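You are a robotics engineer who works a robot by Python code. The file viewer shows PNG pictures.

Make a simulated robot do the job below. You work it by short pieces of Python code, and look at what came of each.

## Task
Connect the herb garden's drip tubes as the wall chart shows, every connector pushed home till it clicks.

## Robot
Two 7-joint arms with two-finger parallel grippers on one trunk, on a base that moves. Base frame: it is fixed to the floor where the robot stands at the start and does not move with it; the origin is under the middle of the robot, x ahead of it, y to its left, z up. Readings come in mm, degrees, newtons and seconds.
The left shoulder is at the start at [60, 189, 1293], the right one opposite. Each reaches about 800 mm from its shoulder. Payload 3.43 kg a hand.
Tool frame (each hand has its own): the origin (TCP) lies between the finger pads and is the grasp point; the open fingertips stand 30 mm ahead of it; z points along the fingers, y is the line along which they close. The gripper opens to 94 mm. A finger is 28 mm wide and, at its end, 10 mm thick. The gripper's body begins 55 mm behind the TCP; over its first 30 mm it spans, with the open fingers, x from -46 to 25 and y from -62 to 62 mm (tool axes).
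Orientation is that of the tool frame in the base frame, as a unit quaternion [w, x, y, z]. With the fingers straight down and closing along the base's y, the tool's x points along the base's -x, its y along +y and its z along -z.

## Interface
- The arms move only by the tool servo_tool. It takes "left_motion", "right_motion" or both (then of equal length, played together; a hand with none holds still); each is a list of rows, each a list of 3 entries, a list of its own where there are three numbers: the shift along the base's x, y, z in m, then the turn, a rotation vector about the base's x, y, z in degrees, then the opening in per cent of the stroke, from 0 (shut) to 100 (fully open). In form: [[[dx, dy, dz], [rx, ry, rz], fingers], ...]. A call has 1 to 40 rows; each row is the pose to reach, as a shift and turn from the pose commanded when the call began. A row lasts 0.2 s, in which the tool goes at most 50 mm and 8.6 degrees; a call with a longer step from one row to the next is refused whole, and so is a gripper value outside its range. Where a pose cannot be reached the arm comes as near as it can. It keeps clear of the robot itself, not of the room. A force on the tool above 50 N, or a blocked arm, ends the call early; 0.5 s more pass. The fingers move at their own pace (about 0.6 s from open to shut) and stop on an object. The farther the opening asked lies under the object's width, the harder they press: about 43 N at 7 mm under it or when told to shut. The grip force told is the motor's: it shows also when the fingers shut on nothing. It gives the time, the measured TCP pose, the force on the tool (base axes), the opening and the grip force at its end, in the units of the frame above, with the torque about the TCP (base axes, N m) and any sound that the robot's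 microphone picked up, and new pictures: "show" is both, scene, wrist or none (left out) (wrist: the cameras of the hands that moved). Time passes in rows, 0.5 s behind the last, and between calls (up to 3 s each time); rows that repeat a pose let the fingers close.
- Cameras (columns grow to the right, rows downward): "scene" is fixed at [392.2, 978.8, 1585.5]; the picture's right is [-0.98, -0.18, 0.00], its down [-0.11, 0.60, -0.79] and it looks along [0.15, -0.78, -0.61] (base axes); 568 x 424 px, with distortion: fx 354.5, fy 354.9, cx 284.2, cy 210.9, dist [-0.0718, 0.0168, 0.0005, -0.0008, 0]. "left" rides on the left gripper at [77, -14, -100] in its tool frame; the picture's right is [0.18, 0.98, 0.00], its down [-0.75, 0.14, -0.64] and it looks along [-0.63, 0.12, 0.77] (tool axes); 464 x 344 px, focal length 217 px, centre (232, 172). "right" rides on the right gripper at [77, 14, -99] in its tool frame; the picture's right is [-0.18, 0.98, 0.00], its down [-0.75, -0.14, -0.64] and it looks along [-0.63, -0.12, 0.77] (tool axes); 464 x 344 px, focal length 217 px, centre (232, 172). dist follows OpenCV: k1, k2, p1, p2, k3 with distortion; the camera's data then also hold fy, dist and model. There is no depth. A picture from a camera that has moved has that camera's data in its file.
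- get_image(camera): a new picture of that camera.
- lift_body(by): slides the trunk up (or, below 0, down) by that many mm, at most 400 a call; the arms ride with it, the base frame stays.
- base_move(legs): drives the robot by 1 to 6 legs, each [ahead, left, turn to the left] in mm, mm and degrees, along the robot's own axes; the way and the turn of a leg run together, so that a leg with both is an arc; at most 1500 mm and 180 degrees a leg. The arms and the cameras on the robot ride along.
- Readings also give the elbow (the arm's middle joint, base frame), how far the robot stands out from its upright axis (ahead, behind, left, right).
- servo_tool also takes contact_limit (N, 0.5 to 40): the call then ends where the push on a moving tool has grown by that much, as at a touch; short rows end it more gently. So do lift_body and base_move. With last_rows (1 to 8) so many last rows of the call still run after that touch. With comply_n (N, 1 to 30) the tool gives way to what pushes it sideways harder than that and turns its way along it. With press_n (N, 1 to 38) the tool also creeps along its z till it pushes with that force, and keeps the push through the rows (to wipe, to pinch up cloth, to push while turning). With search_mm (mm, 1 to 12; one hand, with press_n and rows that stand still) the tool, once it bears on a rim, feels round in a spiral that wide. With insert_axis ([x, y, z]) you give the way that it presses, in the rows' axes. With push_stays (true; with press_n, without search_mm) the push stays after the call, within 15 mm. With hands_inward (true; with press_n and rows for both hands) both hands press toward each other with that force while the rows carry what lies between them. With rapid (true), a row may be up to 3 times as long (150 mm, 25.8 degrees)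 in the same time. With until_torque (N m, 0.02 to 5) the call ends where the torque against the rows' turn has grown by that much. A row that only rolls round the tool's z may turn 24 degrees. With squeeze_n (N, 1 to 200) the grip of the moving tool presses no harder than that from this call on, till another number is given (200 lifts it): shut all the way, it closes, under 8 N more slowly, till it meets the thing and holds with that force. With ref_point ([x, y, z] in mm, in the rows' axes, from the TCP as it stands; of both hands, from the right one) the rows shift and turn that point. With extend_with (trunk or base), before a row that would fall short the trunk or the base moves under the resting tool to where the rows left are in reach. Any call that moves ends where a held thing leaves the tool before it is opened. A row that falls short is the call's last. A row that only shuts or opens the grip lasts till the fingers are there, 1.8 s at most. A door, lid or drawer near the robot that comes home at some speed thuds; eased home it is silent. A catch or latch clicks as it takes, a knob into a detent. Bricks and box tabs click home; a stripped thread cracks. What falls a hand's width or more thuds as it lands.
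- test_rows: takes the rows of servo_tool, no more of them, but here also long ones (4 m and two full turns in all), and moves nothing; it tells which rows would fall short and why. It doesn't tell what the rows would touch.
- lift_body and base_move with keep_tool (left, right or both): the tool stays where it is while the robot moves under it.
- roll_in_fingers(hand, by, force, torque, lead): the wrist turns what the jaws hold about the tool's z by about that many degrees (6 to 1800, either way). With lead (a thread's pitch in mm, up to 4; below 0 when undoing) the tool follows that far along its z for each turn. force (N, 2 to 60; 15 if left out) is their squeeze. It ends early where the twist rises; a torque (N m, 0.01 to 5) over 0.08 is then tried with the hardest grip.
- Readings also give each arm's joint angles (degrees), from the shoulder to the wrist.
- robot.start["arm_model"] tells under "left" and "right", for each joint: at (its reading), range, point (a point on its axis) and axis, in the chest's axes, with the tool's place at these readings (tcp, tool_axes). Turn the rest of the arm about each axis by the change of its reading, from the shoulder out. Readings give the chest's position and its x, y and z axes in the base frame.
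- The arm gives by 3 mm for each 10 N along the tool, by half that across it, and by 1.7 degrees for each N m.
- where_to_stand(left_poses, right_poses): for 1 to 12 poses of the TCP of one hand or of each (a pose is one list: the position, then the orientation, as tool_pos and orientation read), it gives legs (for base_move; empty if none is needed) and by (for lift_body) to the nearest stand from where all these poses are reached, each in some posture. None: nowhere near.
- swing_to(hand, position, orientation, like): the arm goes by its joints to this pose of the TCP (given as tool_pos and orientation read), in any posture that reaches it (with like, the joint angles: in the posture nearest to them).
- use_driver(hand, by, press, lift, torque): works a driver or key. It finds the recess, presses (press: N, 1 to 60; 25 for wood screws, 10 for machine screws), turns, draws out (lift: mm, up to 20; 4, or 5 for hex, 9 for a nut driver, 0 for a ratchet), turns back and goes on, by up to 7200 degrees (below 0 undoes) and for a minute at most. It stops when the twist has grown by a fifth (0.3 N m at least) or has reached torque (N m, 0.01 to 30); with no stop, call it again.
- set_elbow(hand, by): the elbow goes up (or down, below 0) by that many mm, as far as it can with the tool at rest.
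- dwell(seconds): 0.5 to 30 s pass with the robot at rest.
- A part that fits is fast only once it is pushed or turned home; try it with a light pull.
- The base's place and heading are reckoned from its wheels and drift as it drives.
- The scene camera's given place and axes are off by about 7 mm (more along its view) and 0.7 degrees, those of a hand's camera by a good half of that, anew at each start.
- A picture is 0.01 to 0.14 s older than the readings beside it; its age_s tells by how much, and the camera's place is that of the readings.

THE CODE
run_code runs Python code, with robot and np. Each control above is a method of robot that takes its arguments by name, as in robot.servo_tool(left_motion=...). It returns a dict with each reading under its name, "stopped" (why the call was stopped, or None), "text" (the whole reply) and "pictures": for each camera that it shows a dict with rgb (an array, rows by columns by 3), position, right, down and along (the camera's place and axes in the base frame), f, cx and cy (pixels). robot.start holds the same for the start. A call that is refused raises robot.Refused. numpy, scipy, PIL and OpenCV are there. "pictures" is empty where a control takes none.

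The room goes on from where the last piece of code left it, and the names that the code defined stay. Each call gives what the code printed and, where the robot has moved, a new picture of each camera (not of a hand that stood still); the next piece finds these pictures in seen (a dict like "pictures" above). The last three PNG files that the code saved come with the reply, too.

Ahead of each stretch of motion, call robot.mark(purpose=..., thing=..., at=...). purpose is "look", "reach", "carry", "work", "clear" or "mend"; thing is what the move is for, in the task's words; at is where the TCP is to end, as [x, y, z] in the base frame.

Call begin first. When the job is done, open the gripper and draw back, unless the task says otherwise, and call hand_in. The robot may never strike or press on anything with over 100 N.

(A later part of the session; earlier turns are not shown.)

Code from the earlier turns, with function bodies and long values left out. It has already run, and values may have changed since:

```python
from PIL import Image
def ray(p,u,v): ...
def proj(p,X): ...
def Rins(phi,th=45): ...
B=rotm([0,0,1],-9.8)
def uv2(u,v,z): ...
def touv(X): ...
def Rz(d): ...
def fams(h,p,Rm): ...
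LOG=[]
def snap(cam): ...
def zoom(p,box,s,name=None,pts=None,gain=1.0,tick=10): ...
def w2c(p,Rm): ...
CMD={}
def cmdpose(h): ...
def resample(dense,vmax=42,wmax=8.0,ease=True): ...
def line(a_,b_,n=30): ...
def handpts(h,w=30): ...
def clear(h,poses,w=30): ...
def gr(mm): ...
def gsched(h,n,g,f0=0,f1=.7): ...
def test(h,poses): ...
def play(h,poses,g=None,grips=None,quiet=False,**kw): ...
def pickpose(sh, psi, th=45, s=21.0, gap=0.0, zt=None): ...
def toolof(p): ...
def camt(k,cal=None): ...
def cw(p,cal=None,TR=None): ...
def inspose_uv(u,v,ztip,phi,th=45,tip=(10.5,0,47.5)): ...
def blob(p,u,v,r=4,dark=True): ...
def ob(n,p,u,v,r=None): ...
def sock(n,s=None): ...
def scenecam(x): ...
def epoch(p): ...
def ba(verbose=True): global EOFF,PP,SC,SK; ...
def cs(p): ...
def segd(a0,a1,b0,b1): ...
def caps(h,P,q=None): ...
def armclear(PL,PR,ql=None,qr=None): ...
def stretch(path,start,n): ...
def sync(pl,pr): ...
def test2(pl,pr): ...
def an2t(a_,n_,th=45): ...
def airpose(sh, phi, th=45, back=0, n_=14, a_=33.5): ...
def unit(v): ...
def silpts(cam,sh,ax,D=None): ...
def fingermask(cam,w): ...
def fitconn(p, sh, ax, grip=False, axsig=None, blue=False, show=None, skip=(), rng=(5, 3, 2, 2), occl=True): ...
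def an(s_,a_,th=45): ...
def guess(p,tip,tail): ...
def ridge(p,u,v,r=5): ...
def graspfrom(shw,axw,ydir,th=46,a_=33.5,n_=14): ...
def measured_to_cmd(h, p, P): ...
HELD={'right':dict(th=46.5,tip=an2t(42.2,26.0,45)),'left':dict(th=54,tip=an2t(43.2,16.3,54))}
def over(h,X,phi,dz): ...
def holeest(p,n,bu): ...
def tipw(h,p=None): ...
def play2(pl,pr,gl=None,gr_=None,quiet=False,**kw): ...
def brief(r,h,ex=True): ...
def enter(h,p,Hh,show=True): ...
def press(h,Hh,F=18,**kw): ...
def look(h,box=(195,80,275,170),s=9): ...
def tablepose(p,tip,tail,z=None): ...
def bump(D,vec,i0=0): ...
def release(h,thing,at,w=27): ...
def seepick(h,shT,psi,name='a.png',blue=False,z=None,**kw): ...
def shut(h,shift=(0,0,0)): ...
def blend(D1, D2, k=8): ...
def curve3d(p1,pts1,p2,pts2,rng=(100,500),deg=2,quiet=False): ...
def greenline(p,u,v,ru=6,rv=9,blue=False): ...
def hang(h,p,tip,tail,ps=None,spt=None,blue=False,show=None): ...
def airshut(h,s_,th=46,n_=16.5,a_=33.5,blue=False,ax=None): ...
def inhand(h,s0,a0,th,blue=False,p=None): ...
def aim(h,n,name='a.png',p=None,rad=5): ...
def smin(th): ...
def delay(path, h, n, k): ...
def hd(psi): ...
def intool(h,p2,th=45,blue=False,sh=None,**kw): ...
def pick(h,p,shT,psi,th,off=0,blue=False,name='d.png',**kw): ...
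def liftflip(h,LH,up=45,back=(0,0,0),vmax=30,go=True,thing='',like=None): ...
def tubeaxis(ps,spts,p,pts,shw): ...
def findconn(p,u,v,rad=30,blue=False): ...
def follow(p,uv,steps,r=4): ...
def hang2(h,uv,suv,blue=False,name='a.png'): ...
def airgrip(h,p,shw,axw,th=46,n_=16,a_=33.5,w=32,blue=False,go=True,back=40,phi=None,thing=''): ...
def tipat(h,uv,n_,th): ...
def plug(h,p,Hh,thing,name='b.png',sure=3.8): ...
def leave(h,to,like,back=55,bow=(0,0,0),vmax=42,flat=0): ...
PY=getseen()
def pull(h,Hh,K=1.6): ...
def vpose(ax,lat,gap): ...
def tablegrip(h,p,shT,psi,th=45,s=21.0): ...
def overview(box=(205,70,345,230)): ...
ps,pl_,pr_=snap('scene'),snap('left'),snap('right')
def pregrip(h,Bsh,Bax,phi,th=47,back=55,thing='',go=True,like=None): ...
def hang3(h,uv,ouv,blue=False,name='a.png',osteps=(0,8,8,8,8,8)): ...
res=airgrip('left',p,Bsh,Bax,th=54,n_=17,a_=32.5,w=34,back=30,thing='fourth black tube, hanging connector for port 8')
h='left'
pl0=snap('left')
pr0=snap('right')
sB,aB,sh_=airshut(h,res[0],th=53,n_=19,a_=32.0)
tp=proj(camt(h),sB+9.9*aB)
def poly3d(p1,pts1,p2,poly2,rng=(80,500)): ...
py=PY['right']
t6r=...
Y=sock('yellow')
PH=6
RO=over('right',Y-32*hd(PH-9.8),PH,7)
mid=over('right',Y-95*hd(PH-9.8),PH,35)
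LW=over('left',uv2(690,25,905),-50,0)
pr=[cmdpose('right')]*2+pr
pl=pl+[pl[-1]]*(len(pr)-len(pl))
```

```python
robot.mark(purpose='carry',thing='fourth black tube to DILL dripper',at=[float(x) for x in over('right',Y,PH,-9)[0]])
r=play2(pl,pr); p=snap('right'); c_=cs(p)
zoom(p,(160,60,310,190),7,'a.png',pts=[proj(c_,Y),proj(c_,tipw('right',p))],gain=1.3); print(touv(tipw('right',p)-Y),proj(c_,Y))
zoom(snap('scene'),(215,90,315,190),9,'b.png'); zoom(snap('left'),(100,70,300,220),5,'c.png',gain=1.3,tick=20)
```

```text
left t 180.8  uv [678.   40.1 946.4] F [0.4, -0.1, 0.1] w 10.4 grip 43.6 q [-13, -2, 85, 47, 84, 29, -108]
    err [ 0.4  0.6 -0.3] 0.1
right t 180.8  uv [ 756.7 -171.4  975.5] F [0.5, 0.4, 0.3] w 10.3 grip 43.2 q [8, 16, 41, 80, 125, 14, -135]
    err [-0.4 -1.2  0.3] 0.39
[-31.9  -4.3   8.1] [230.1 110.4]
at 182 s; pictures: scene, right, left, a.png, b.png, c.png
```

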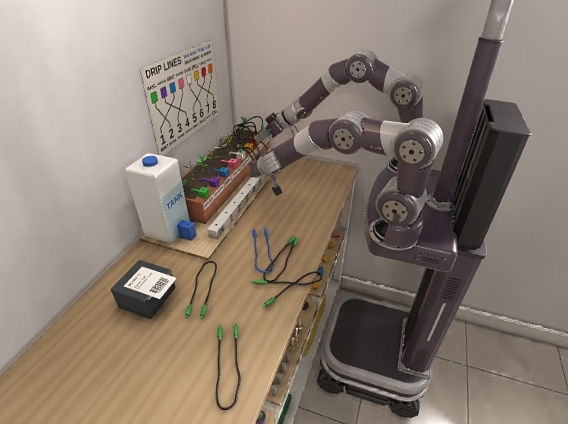

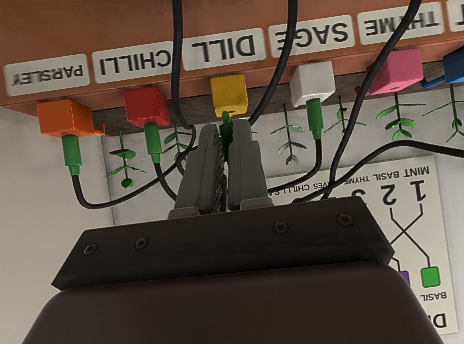

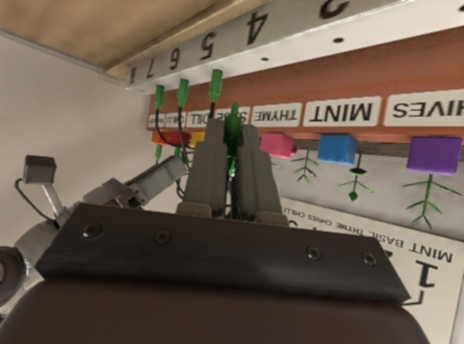

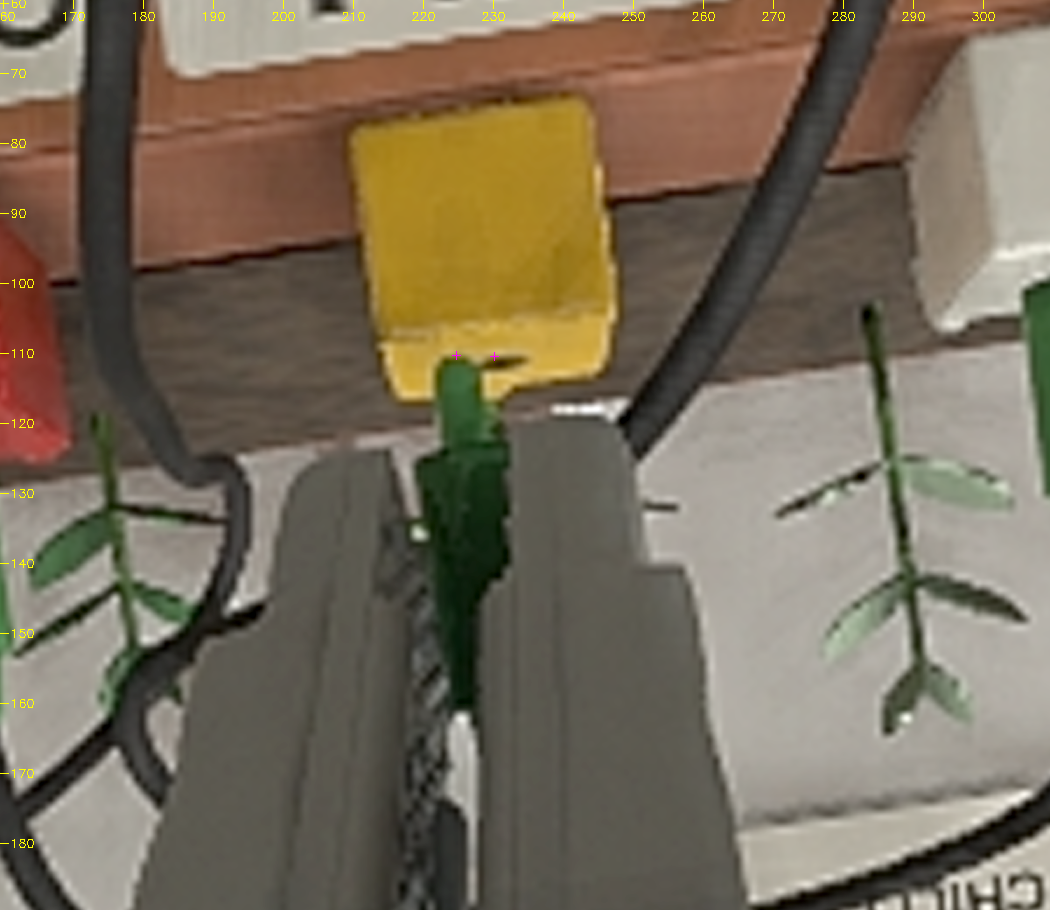

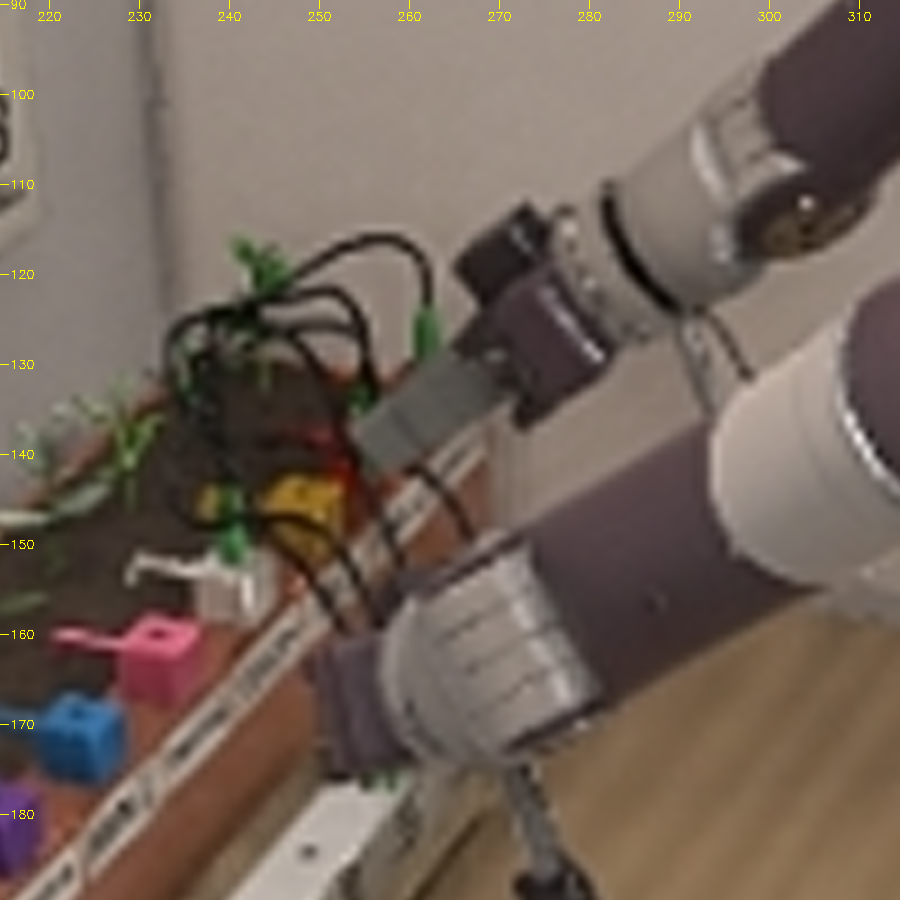

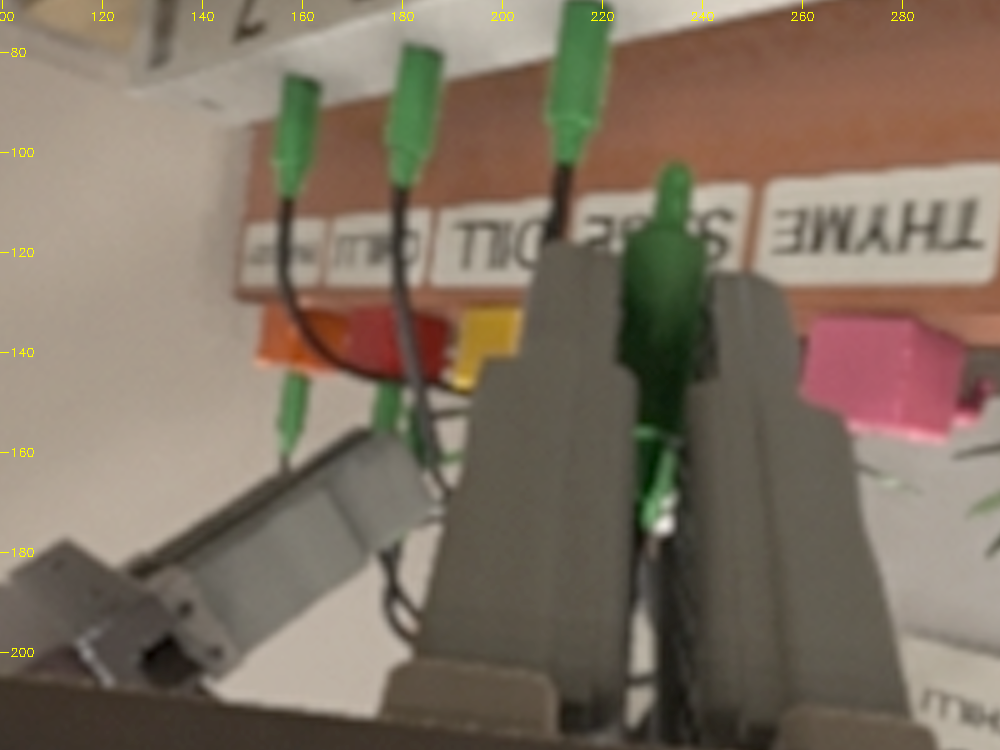

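```python
h='right'; c0=cmdpose(h); Hh=Y+B@[.8,0,0]; d=Hh-tipw(h,p)+[0,0,3.3]
rows=[(c0[0]+d*[f,f,g],c0[1]) for f,g in [(.05,.6),(.2,1),(.4,1),(.6,1),(.8,1),(.94,1),(1,1)]]
r=play(h,rows,contact_limit=5); p=snap(h); c_=cs(p); print(touv(tipw(h,p)-Y),proj(c_,Y))
zoom(p,(175,70,285,170),9,'a.png',gain=1.3,pts=[proj(c_,Y)])
```

```text
t 186.9  uv [ 789.9 -166.5  971.3] F [-0.6, 0.0, -0.1] w 10.3 grip 42.7 q [7, 26, 33, 76, 119, 12, -128]
    err [ 0.2 -0.7  0.8] 0.43
[ 1.4 -0.3  2.7] [224.4 105.9]
at 187 s; pictures: scene, right, a.png
```

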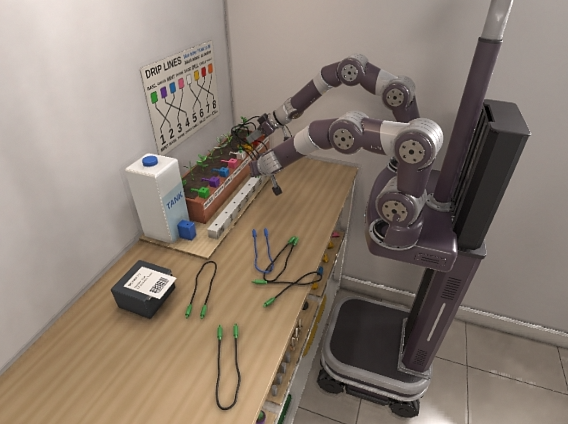

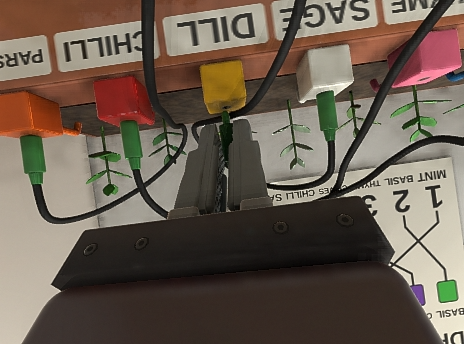

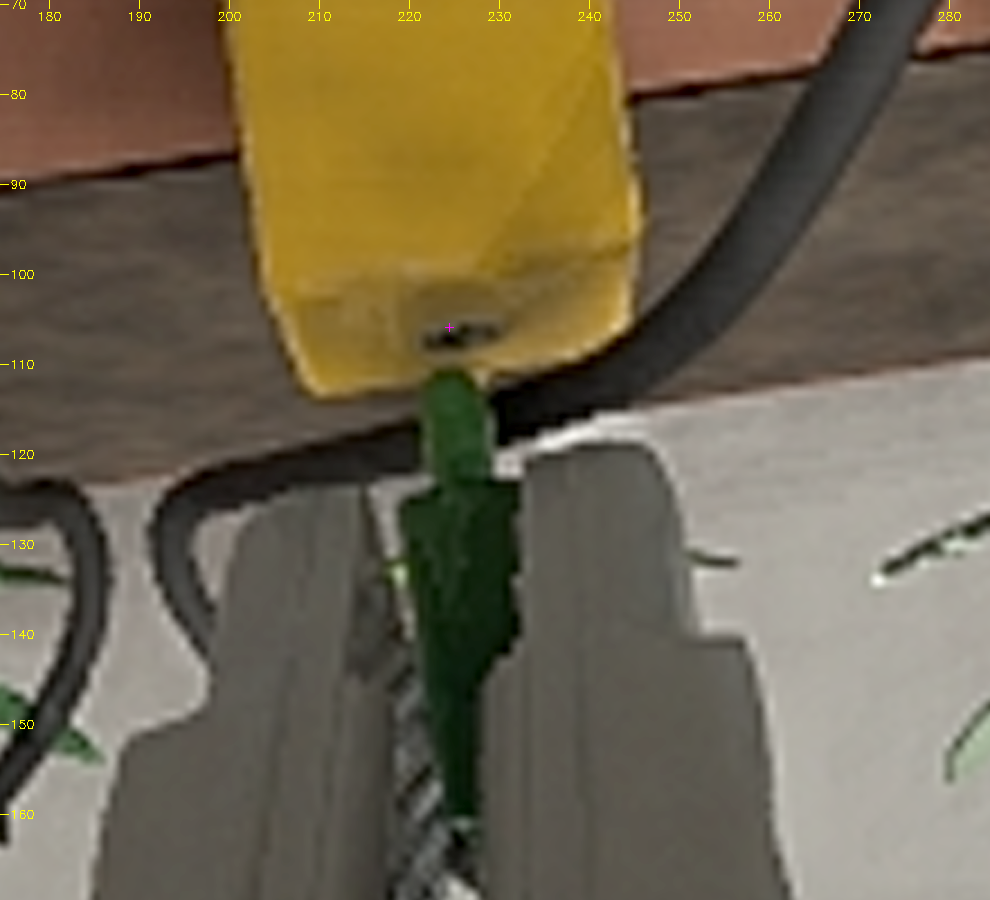

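```python
robot.mark(purpose='mend',thing='keep the SAGE tube from under the DILL connector',at=[float(x) for x in cmdpose(h)[0]+B@[11,0,0]])
A0=cmdpose(h); p_ref=p; Qh=Rz(PH-9.8)
rows=[(A0[0]+Qh@np.array(w),A0[1]) for w in [(-1,0,6),(-1,0,15),(1,0,24),(6,0,29),(11,0,29)]]
r=play(h,rows); p=snap(h); c_=cs(p); print(touv(tipw(h,p)-Y))
zoom(p,(165,40,295,170),7,'a.png',gain=1.3,pts=[proj(c_,Y)]); zoom(snap('left'),(120,110,240,220),8,'c.png',gain=1.3,tick=20)
```

```text
t 188.5  uv [ 801.1 -166.4  999.6] F [-0.1, 0.1, -0.1] w 10.3 grip 43.5 q [7, 31, 18, 83, 106, 10, -115]
    err [ 0.3 -1.8  0.1] 0.43
[12.6  0.4 31.5]
at 189 s; pictures: scene, right, a.png, c.png
```

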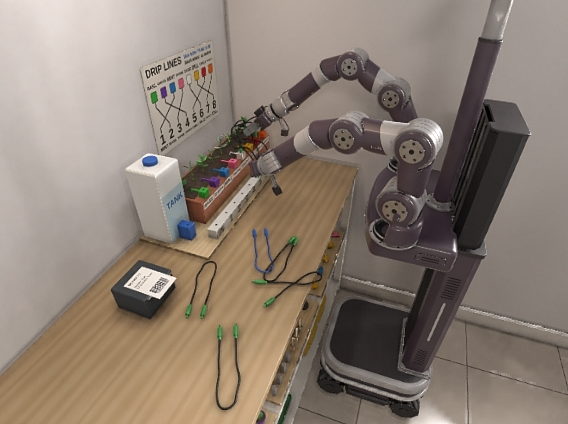

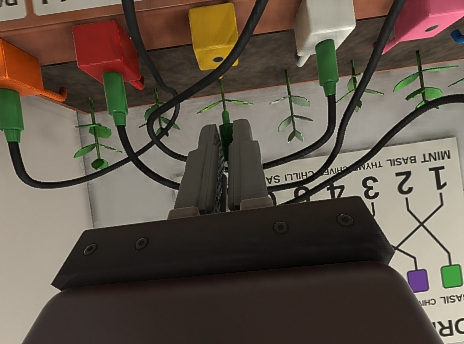

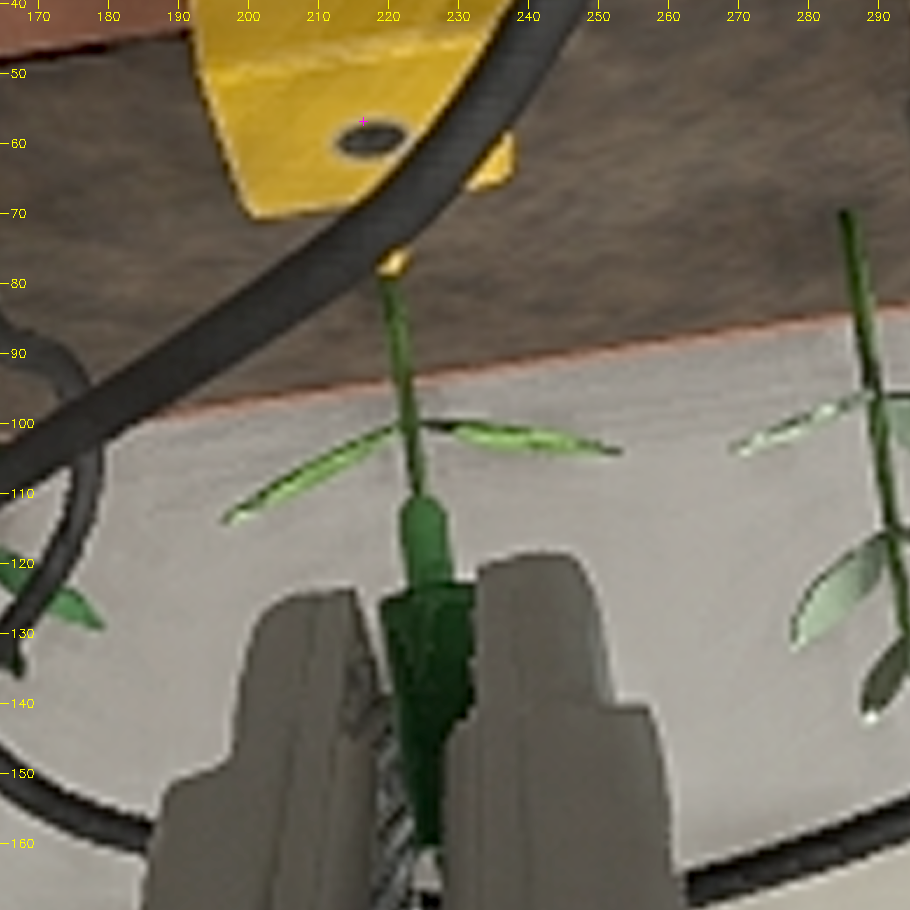

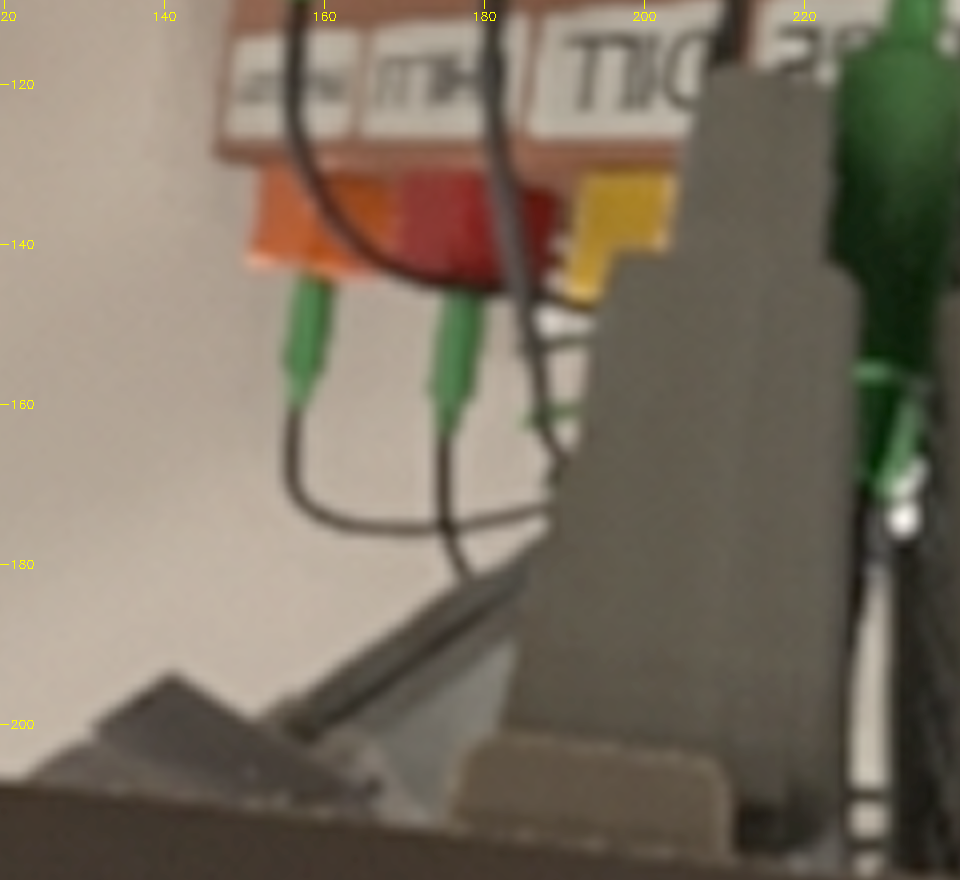

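```python
Hh=Y+B@[1.0,.3,0]; c0=cmdpose(h); e=Hh-tipw(h,p)   # to the hole from here
base=c0[0]+e
rows=[(base+Qh@np.array(w),c0[1]) for w in [(11.5,0,26),(11.5,0,18),(11,0,10),(9,0,5),(5,0,3.5),(1.5,0,3.2),(0,0,3.2)]]
r=play(h,rows,contact_limit=5); p=snap(h); c_=cs(p); print(touv(tipw(h,p)-Hh))
zoom(p,(165,60,295,170),8,'a.png',gain=1.3,pts=[proj(c_,Y)])
```

```text
t 194.5  uv [ 789.7 -165.2  971.1] F [0.2, 0.7, -0.7] w 10.3 grip 42.7 q [7, 25, 35, 75, 118, 12, -127]
    err [ 0.7 -0.6 -0. ] 0.47
[0.1 0.6 3.5]
at 195 s; pictures: scene, right, a.png
```

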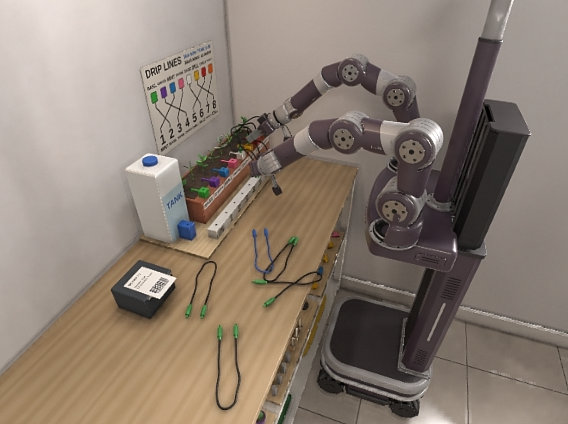

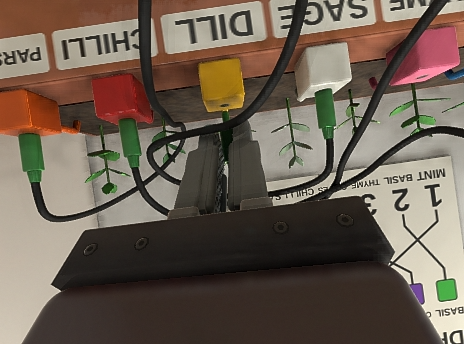

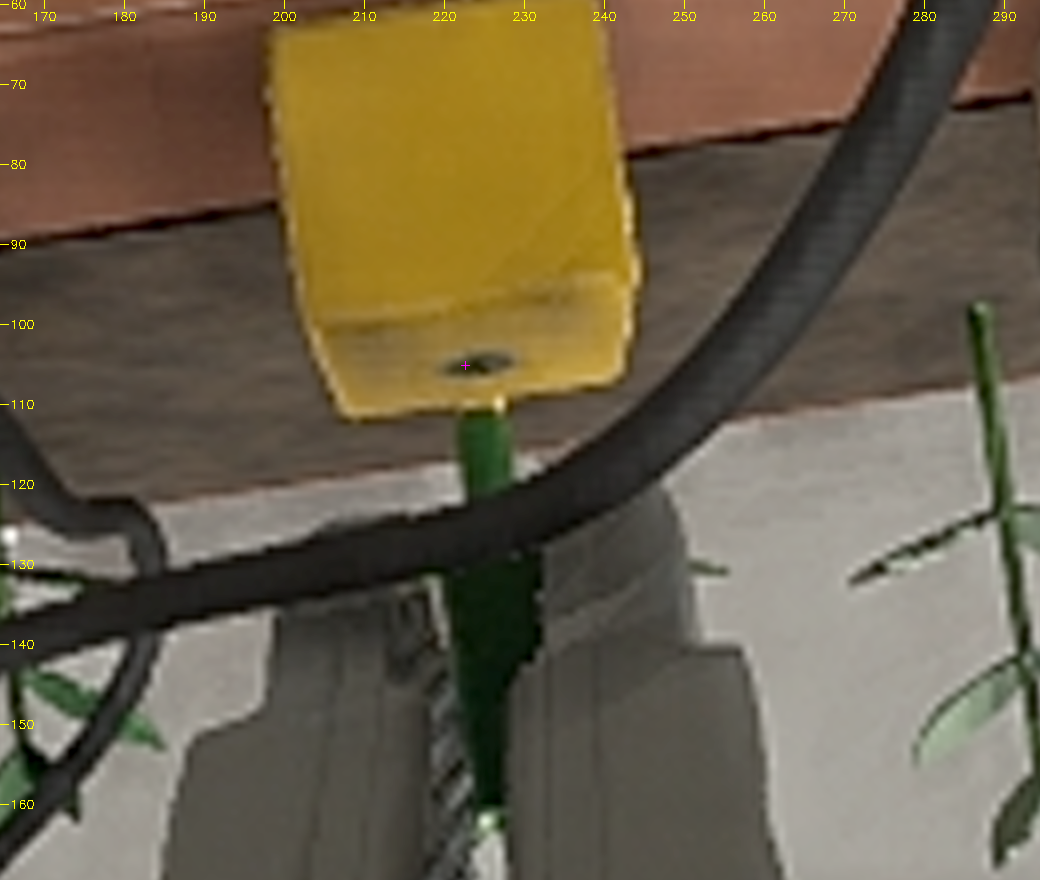

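```python
def down_and_press(h,Hh,thing,name='b.png',sure=3.8):
    c0=cmdpose(h); r=play(h,resample(line(c0,(c0[0]+[0,0,-15],c0[1])),vmax=1.4,ease=False),contact_limit=4,quiet=True); brief(r,h,False)
    dep=Hh[2]-tipw(h)[2]; print('depth %.1f'%dep); ims=[look(h)]; ok=False
    if dep>-2.5:
        robot.mark(purpose='work',thing='press connector home in '+thing,at=[float(x) for x in cmdpose(h)[0]+[0,0,dep-10]])
        sn='snap' in r['text']; dep,r=press(h,Hh) if dep>sure else press(h,Hh,search_mm=4); sn=sn or 'snap' in r['text']
        if sn: d2,r=pull(h,Hh); ok=d2>dep-1.5
        ims.append(look(h))
    Image.fromarray(np.hstack(ims)).save(name); print('seated' if ok else 'NOT SEATED'); return ok
ok=down_and_press(h,Hh,'DILL dripper',sure=3.3)
```

```text
t 199.7 STOP uv [ 789.6 -166.2  964.6] F [0.9, 2.3, 1.7] w 10.3 grip 43.3 q [7, 25, 37, 74, 119, 12, -128]
depth 3.6
t 201.2  uv [ 790.  -166.2  957.4] F [-0.5, 1.9, 12.1] w 10.3 grip 42.7 q [7, 24, 42, 70, 122, 13, -131]
    heard: snap
depth 10.4 xy [0.9 0.6]
t 202.0  uv [ 790.5 -166.1  957.9] F [1.3, 3.3, -3.9] w 10.3 grip 43.2 q [7, 24, 39, 72, 119, 12, -129]
after pull depth 10.4
seated
at 202 s; pictures: scene, right, b.png
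```

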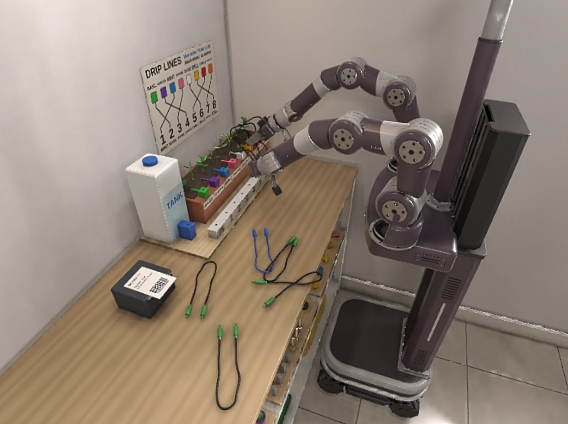

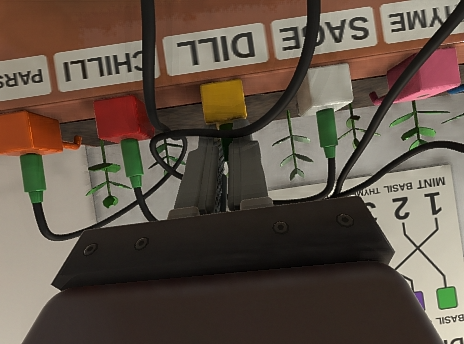

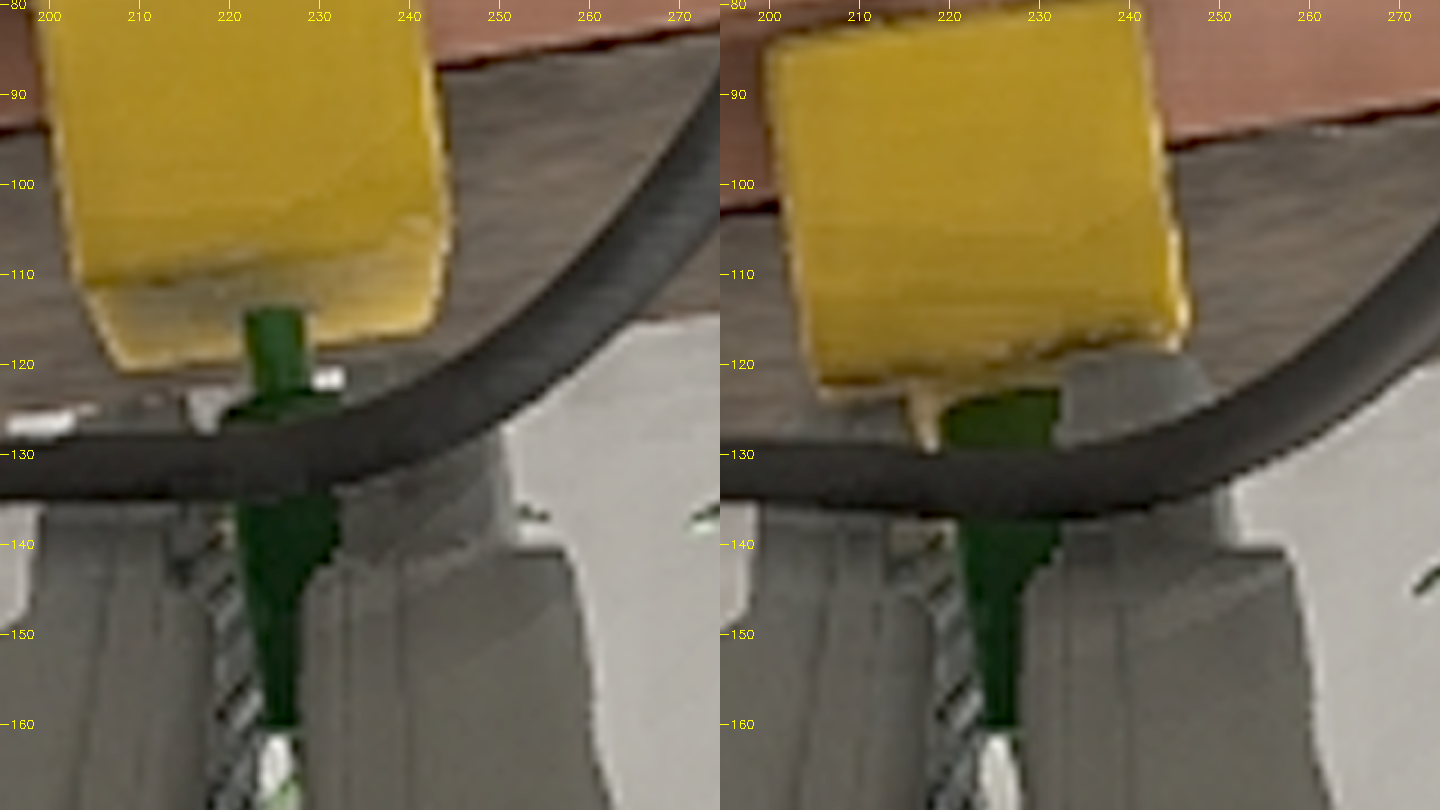

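```python
h='right'; RW=(uv2(560,-262,1085),Rins(12-9.8,45)); c0=cmdpose(h); RB=(c0[0]-c0[1][:,2]*60+B@[-15,0,0],c0[1])
for ph in (-30,-38,-45):
    G=over('left',sock('p8'),ph,-10); print(ph,fams('left',*w2c(*G)),int(armclear(G,RW)),int(armclear(over('left',sock('p8'),ph,20),RW)))
pr=resample(blend(line(c0,RB,10),line(RB,RW,24),4),vmax=34); print(clear(h,pr[1:]),fams(h,*w2c(*RW)),test(h,pr))
```

```text
-30 [([-47, 68, 16, 37, -62, 15, 72], 34), ([-47, 68, 16, 37, 118, -15, -108], 34)] 42 27
-38 [([-44, 68, 12, 44, -58, 6, 62], 37), ([-44, 68, 12, 44, 122, -6, -118], 37)] 62 48
-45 [([-42, 68, 13, 44, 41, 4, -43], 38), ([-42, 68, 13, 44, -139, -4, 137], 25)] 79 65
{'wall': (30, 8), 'planter': (58, 0), 'drip': (42, 0)} [([37, 4, -1, 130, 70, 35, -105], 17), ([37, 4, -1, 130, -110, -35, 75], 17)] every row is in reach
at 202 s; pictures: scene
```

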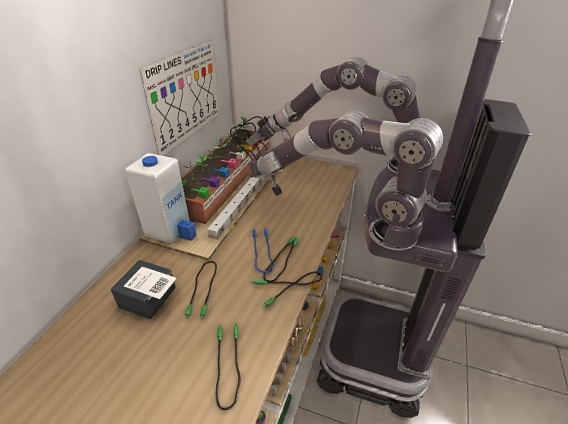

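```python
RW=(uv2(560,-255,1100),Rins(10-9.8,45)); pr=resample(blend(line(c0,RB,10),line(RB,RW,24),4),vmax=34); print(clear(h,pr[1:]),test(h,pr))
release(h,'DILL connector',RW[0]); r=play(h,pr); CMD[h]=None
ps,pl_,pr_=overview((205,90,325,200))
```

```text
{'wall': (43, 8), 'planter': (58, 0), 'drip': (43, 0)} every row is in reach
t 205.5  uv [ 559.2 -254.2 1102.8] F [-0.4, -0.3, 0.0] w 27.4 grip 0.1 q [34, -8, 14, 122, 64, 33, -94]
    err [-0.6  0.9  2.8] 0.49
at 205 s; pictures: scene, right, a.png, b.png
```

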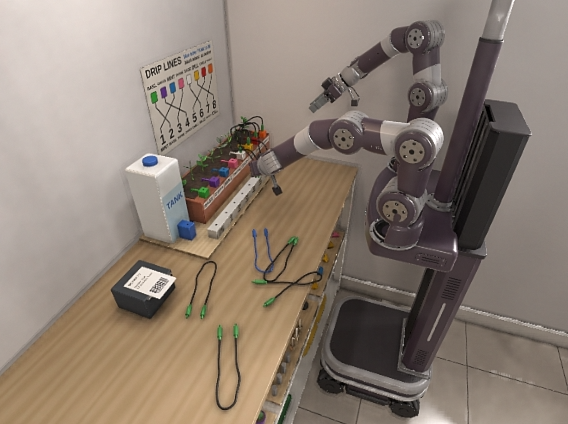

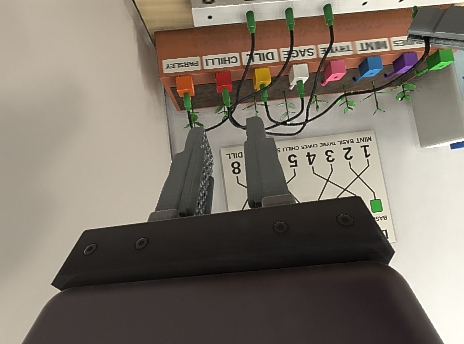

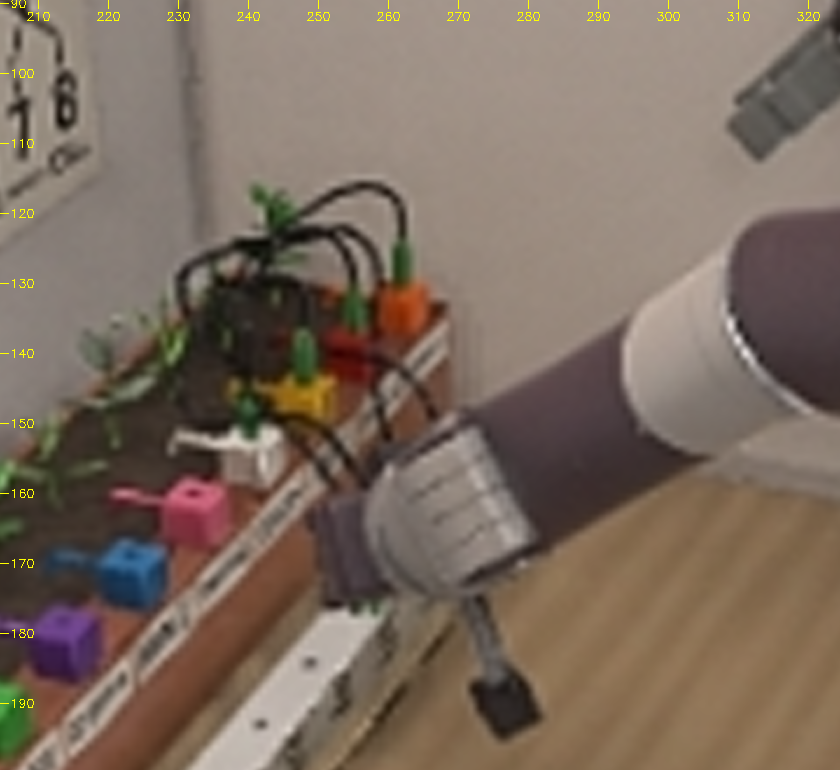

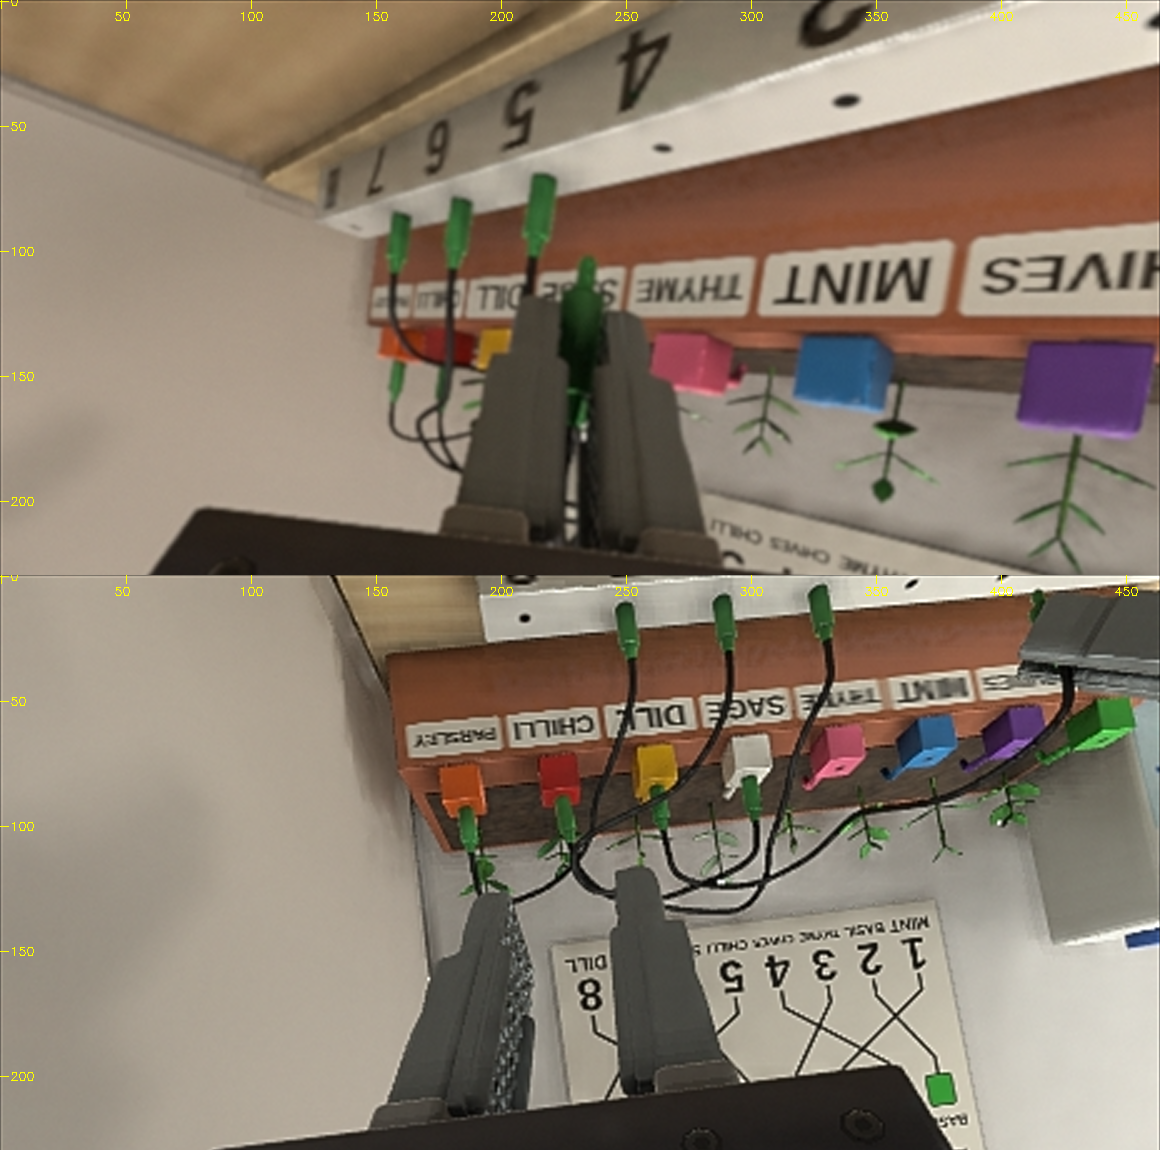

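```python
h='left'; PH=-42; P8=sock('p8'); LO_=over(h,P8,PH,20); m1=over(h,uv2(672,-110,915),-47,0); m2=over(h,uv2(700,-228,890),PH,0)
D=blend(blend(line(cmdpose(h),m1,20),line(m1,m2,18),7),line(m2,LO_,9),7); pl=resample(D,vmax=24)
print(len(pl),clear(h,pl),[int(armclear(P_,cmdpose('right'))) for P_ in pl[::2]]); t=test(h,pl+[over(h,P8,PH,-10)]); print(t)
if 'every row' in t:
    robot.mark(purpose='carry',thing='fourth black tube to port 8',at=[float(x) for x in over(h,P8,PH,-9)[0]])
    r=play(h,pl); p,Hh,bu=aim(h,'p8')
```

```text
14 {'manifold': (31, 13), 'planter': (30, 13), 'drip': (36, 13)} [238, 192, 148, 107, 77, 67, 58]
every row is in reach
t 209.6  uv [ 722.9 -234.5  909.6] F [-0.3, 0.9, -0.1] w 10.4 grip 43.3 q [-43, 73, -8, 61, 130, -2, -130]
    err [-2.1 -0.2 -1.3] 0.73
p8 pred [242.8  72.3] seen [242.4  72. ] seen-model [-0.5  0.1  0. ] tip-hole [-0.5 -1.7 19.3]
at 210 s; pictures: scene, left, a.png
```

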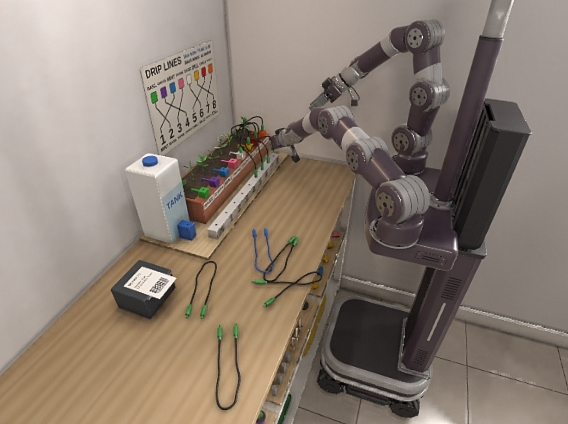

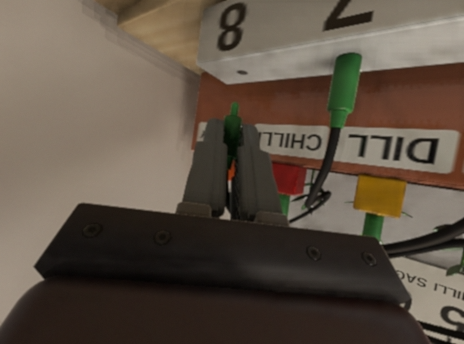

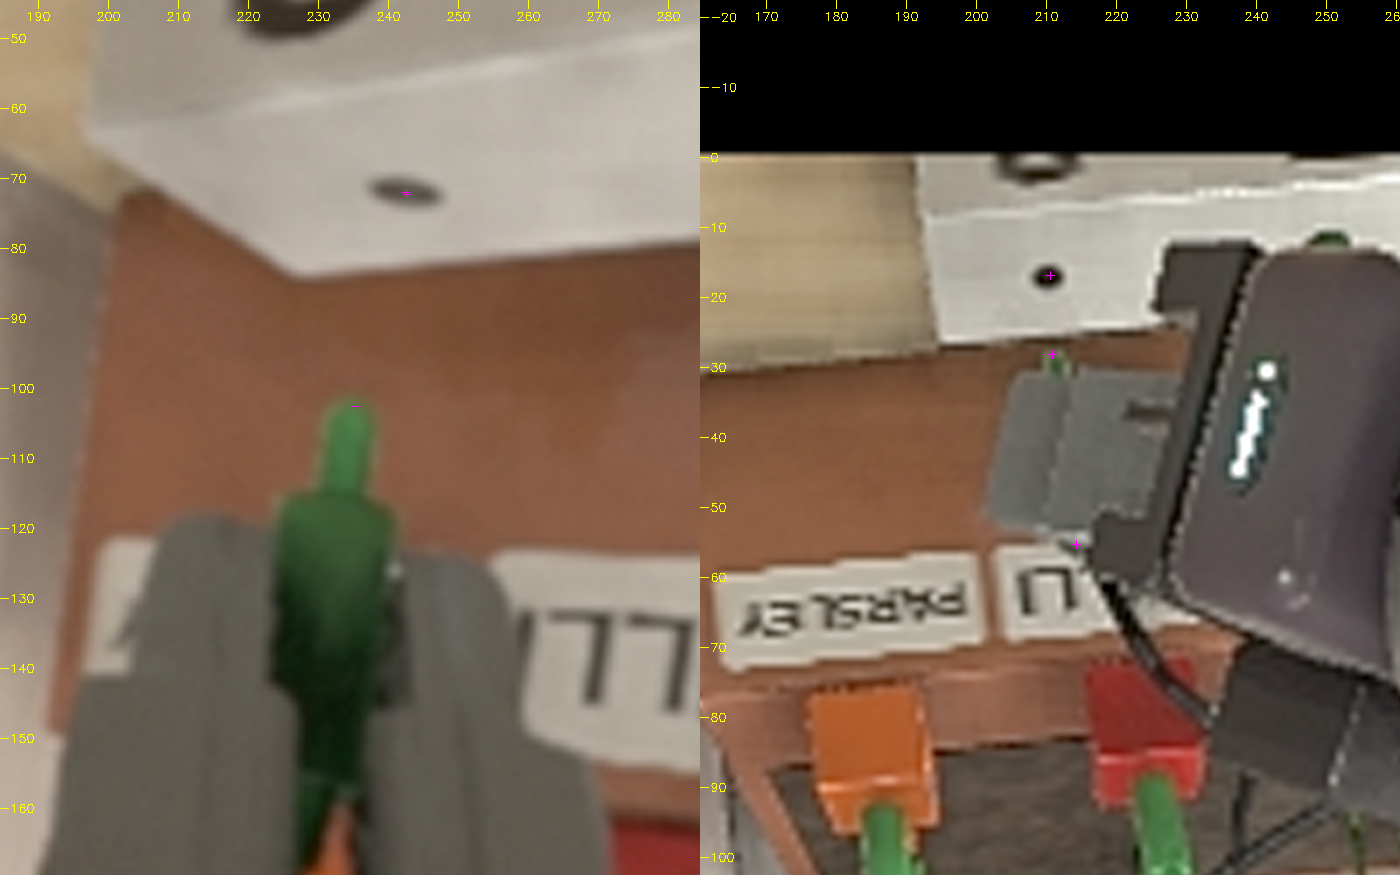

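```python
ob('p8',p,*bu); HELD[h]['tip']=tipat(h,(234.6,101.5),17.8,53)
ok=plug(h,p,Hh,'port 8',sure=3.5)
```

```text
offset before entry [0.7 2.  2.1]
t 215.6 STOP uv [ 723.7 -234.1  888.6] F [-1.3, -0.7, 0.9] w 10.4 grip 43.3 q [-42, 78, -12, 60, 135, -1, -135]
depth 2.5 False
t 219.3 STOP uv [ 723.3 -233.8  879.2] F [-3.7, 0.3, 2.0] w 10.4 grip 43.2 q [-43, 63, 26, 34, 129, -2, -130]
    the left tool went since the first touch: [-1.4, 0.4, -6.9] / heard: snap / stopped in row 3 (left hand): it sank and bears again, or is held from two sides; the commanded pose is now the measured one
depth 11.0 xy [-0.7 -0.2]
t 220.1  uv [ 723.6 -233.9  879.4] F [-2.1, -0.8, -1.6] w 10.4 grip 42.7 q [-43, 64, 23, 37, 130, -1, -130]
after pull depth 11.0
seated
at 220 s; pictures: scene, left, b.png
```

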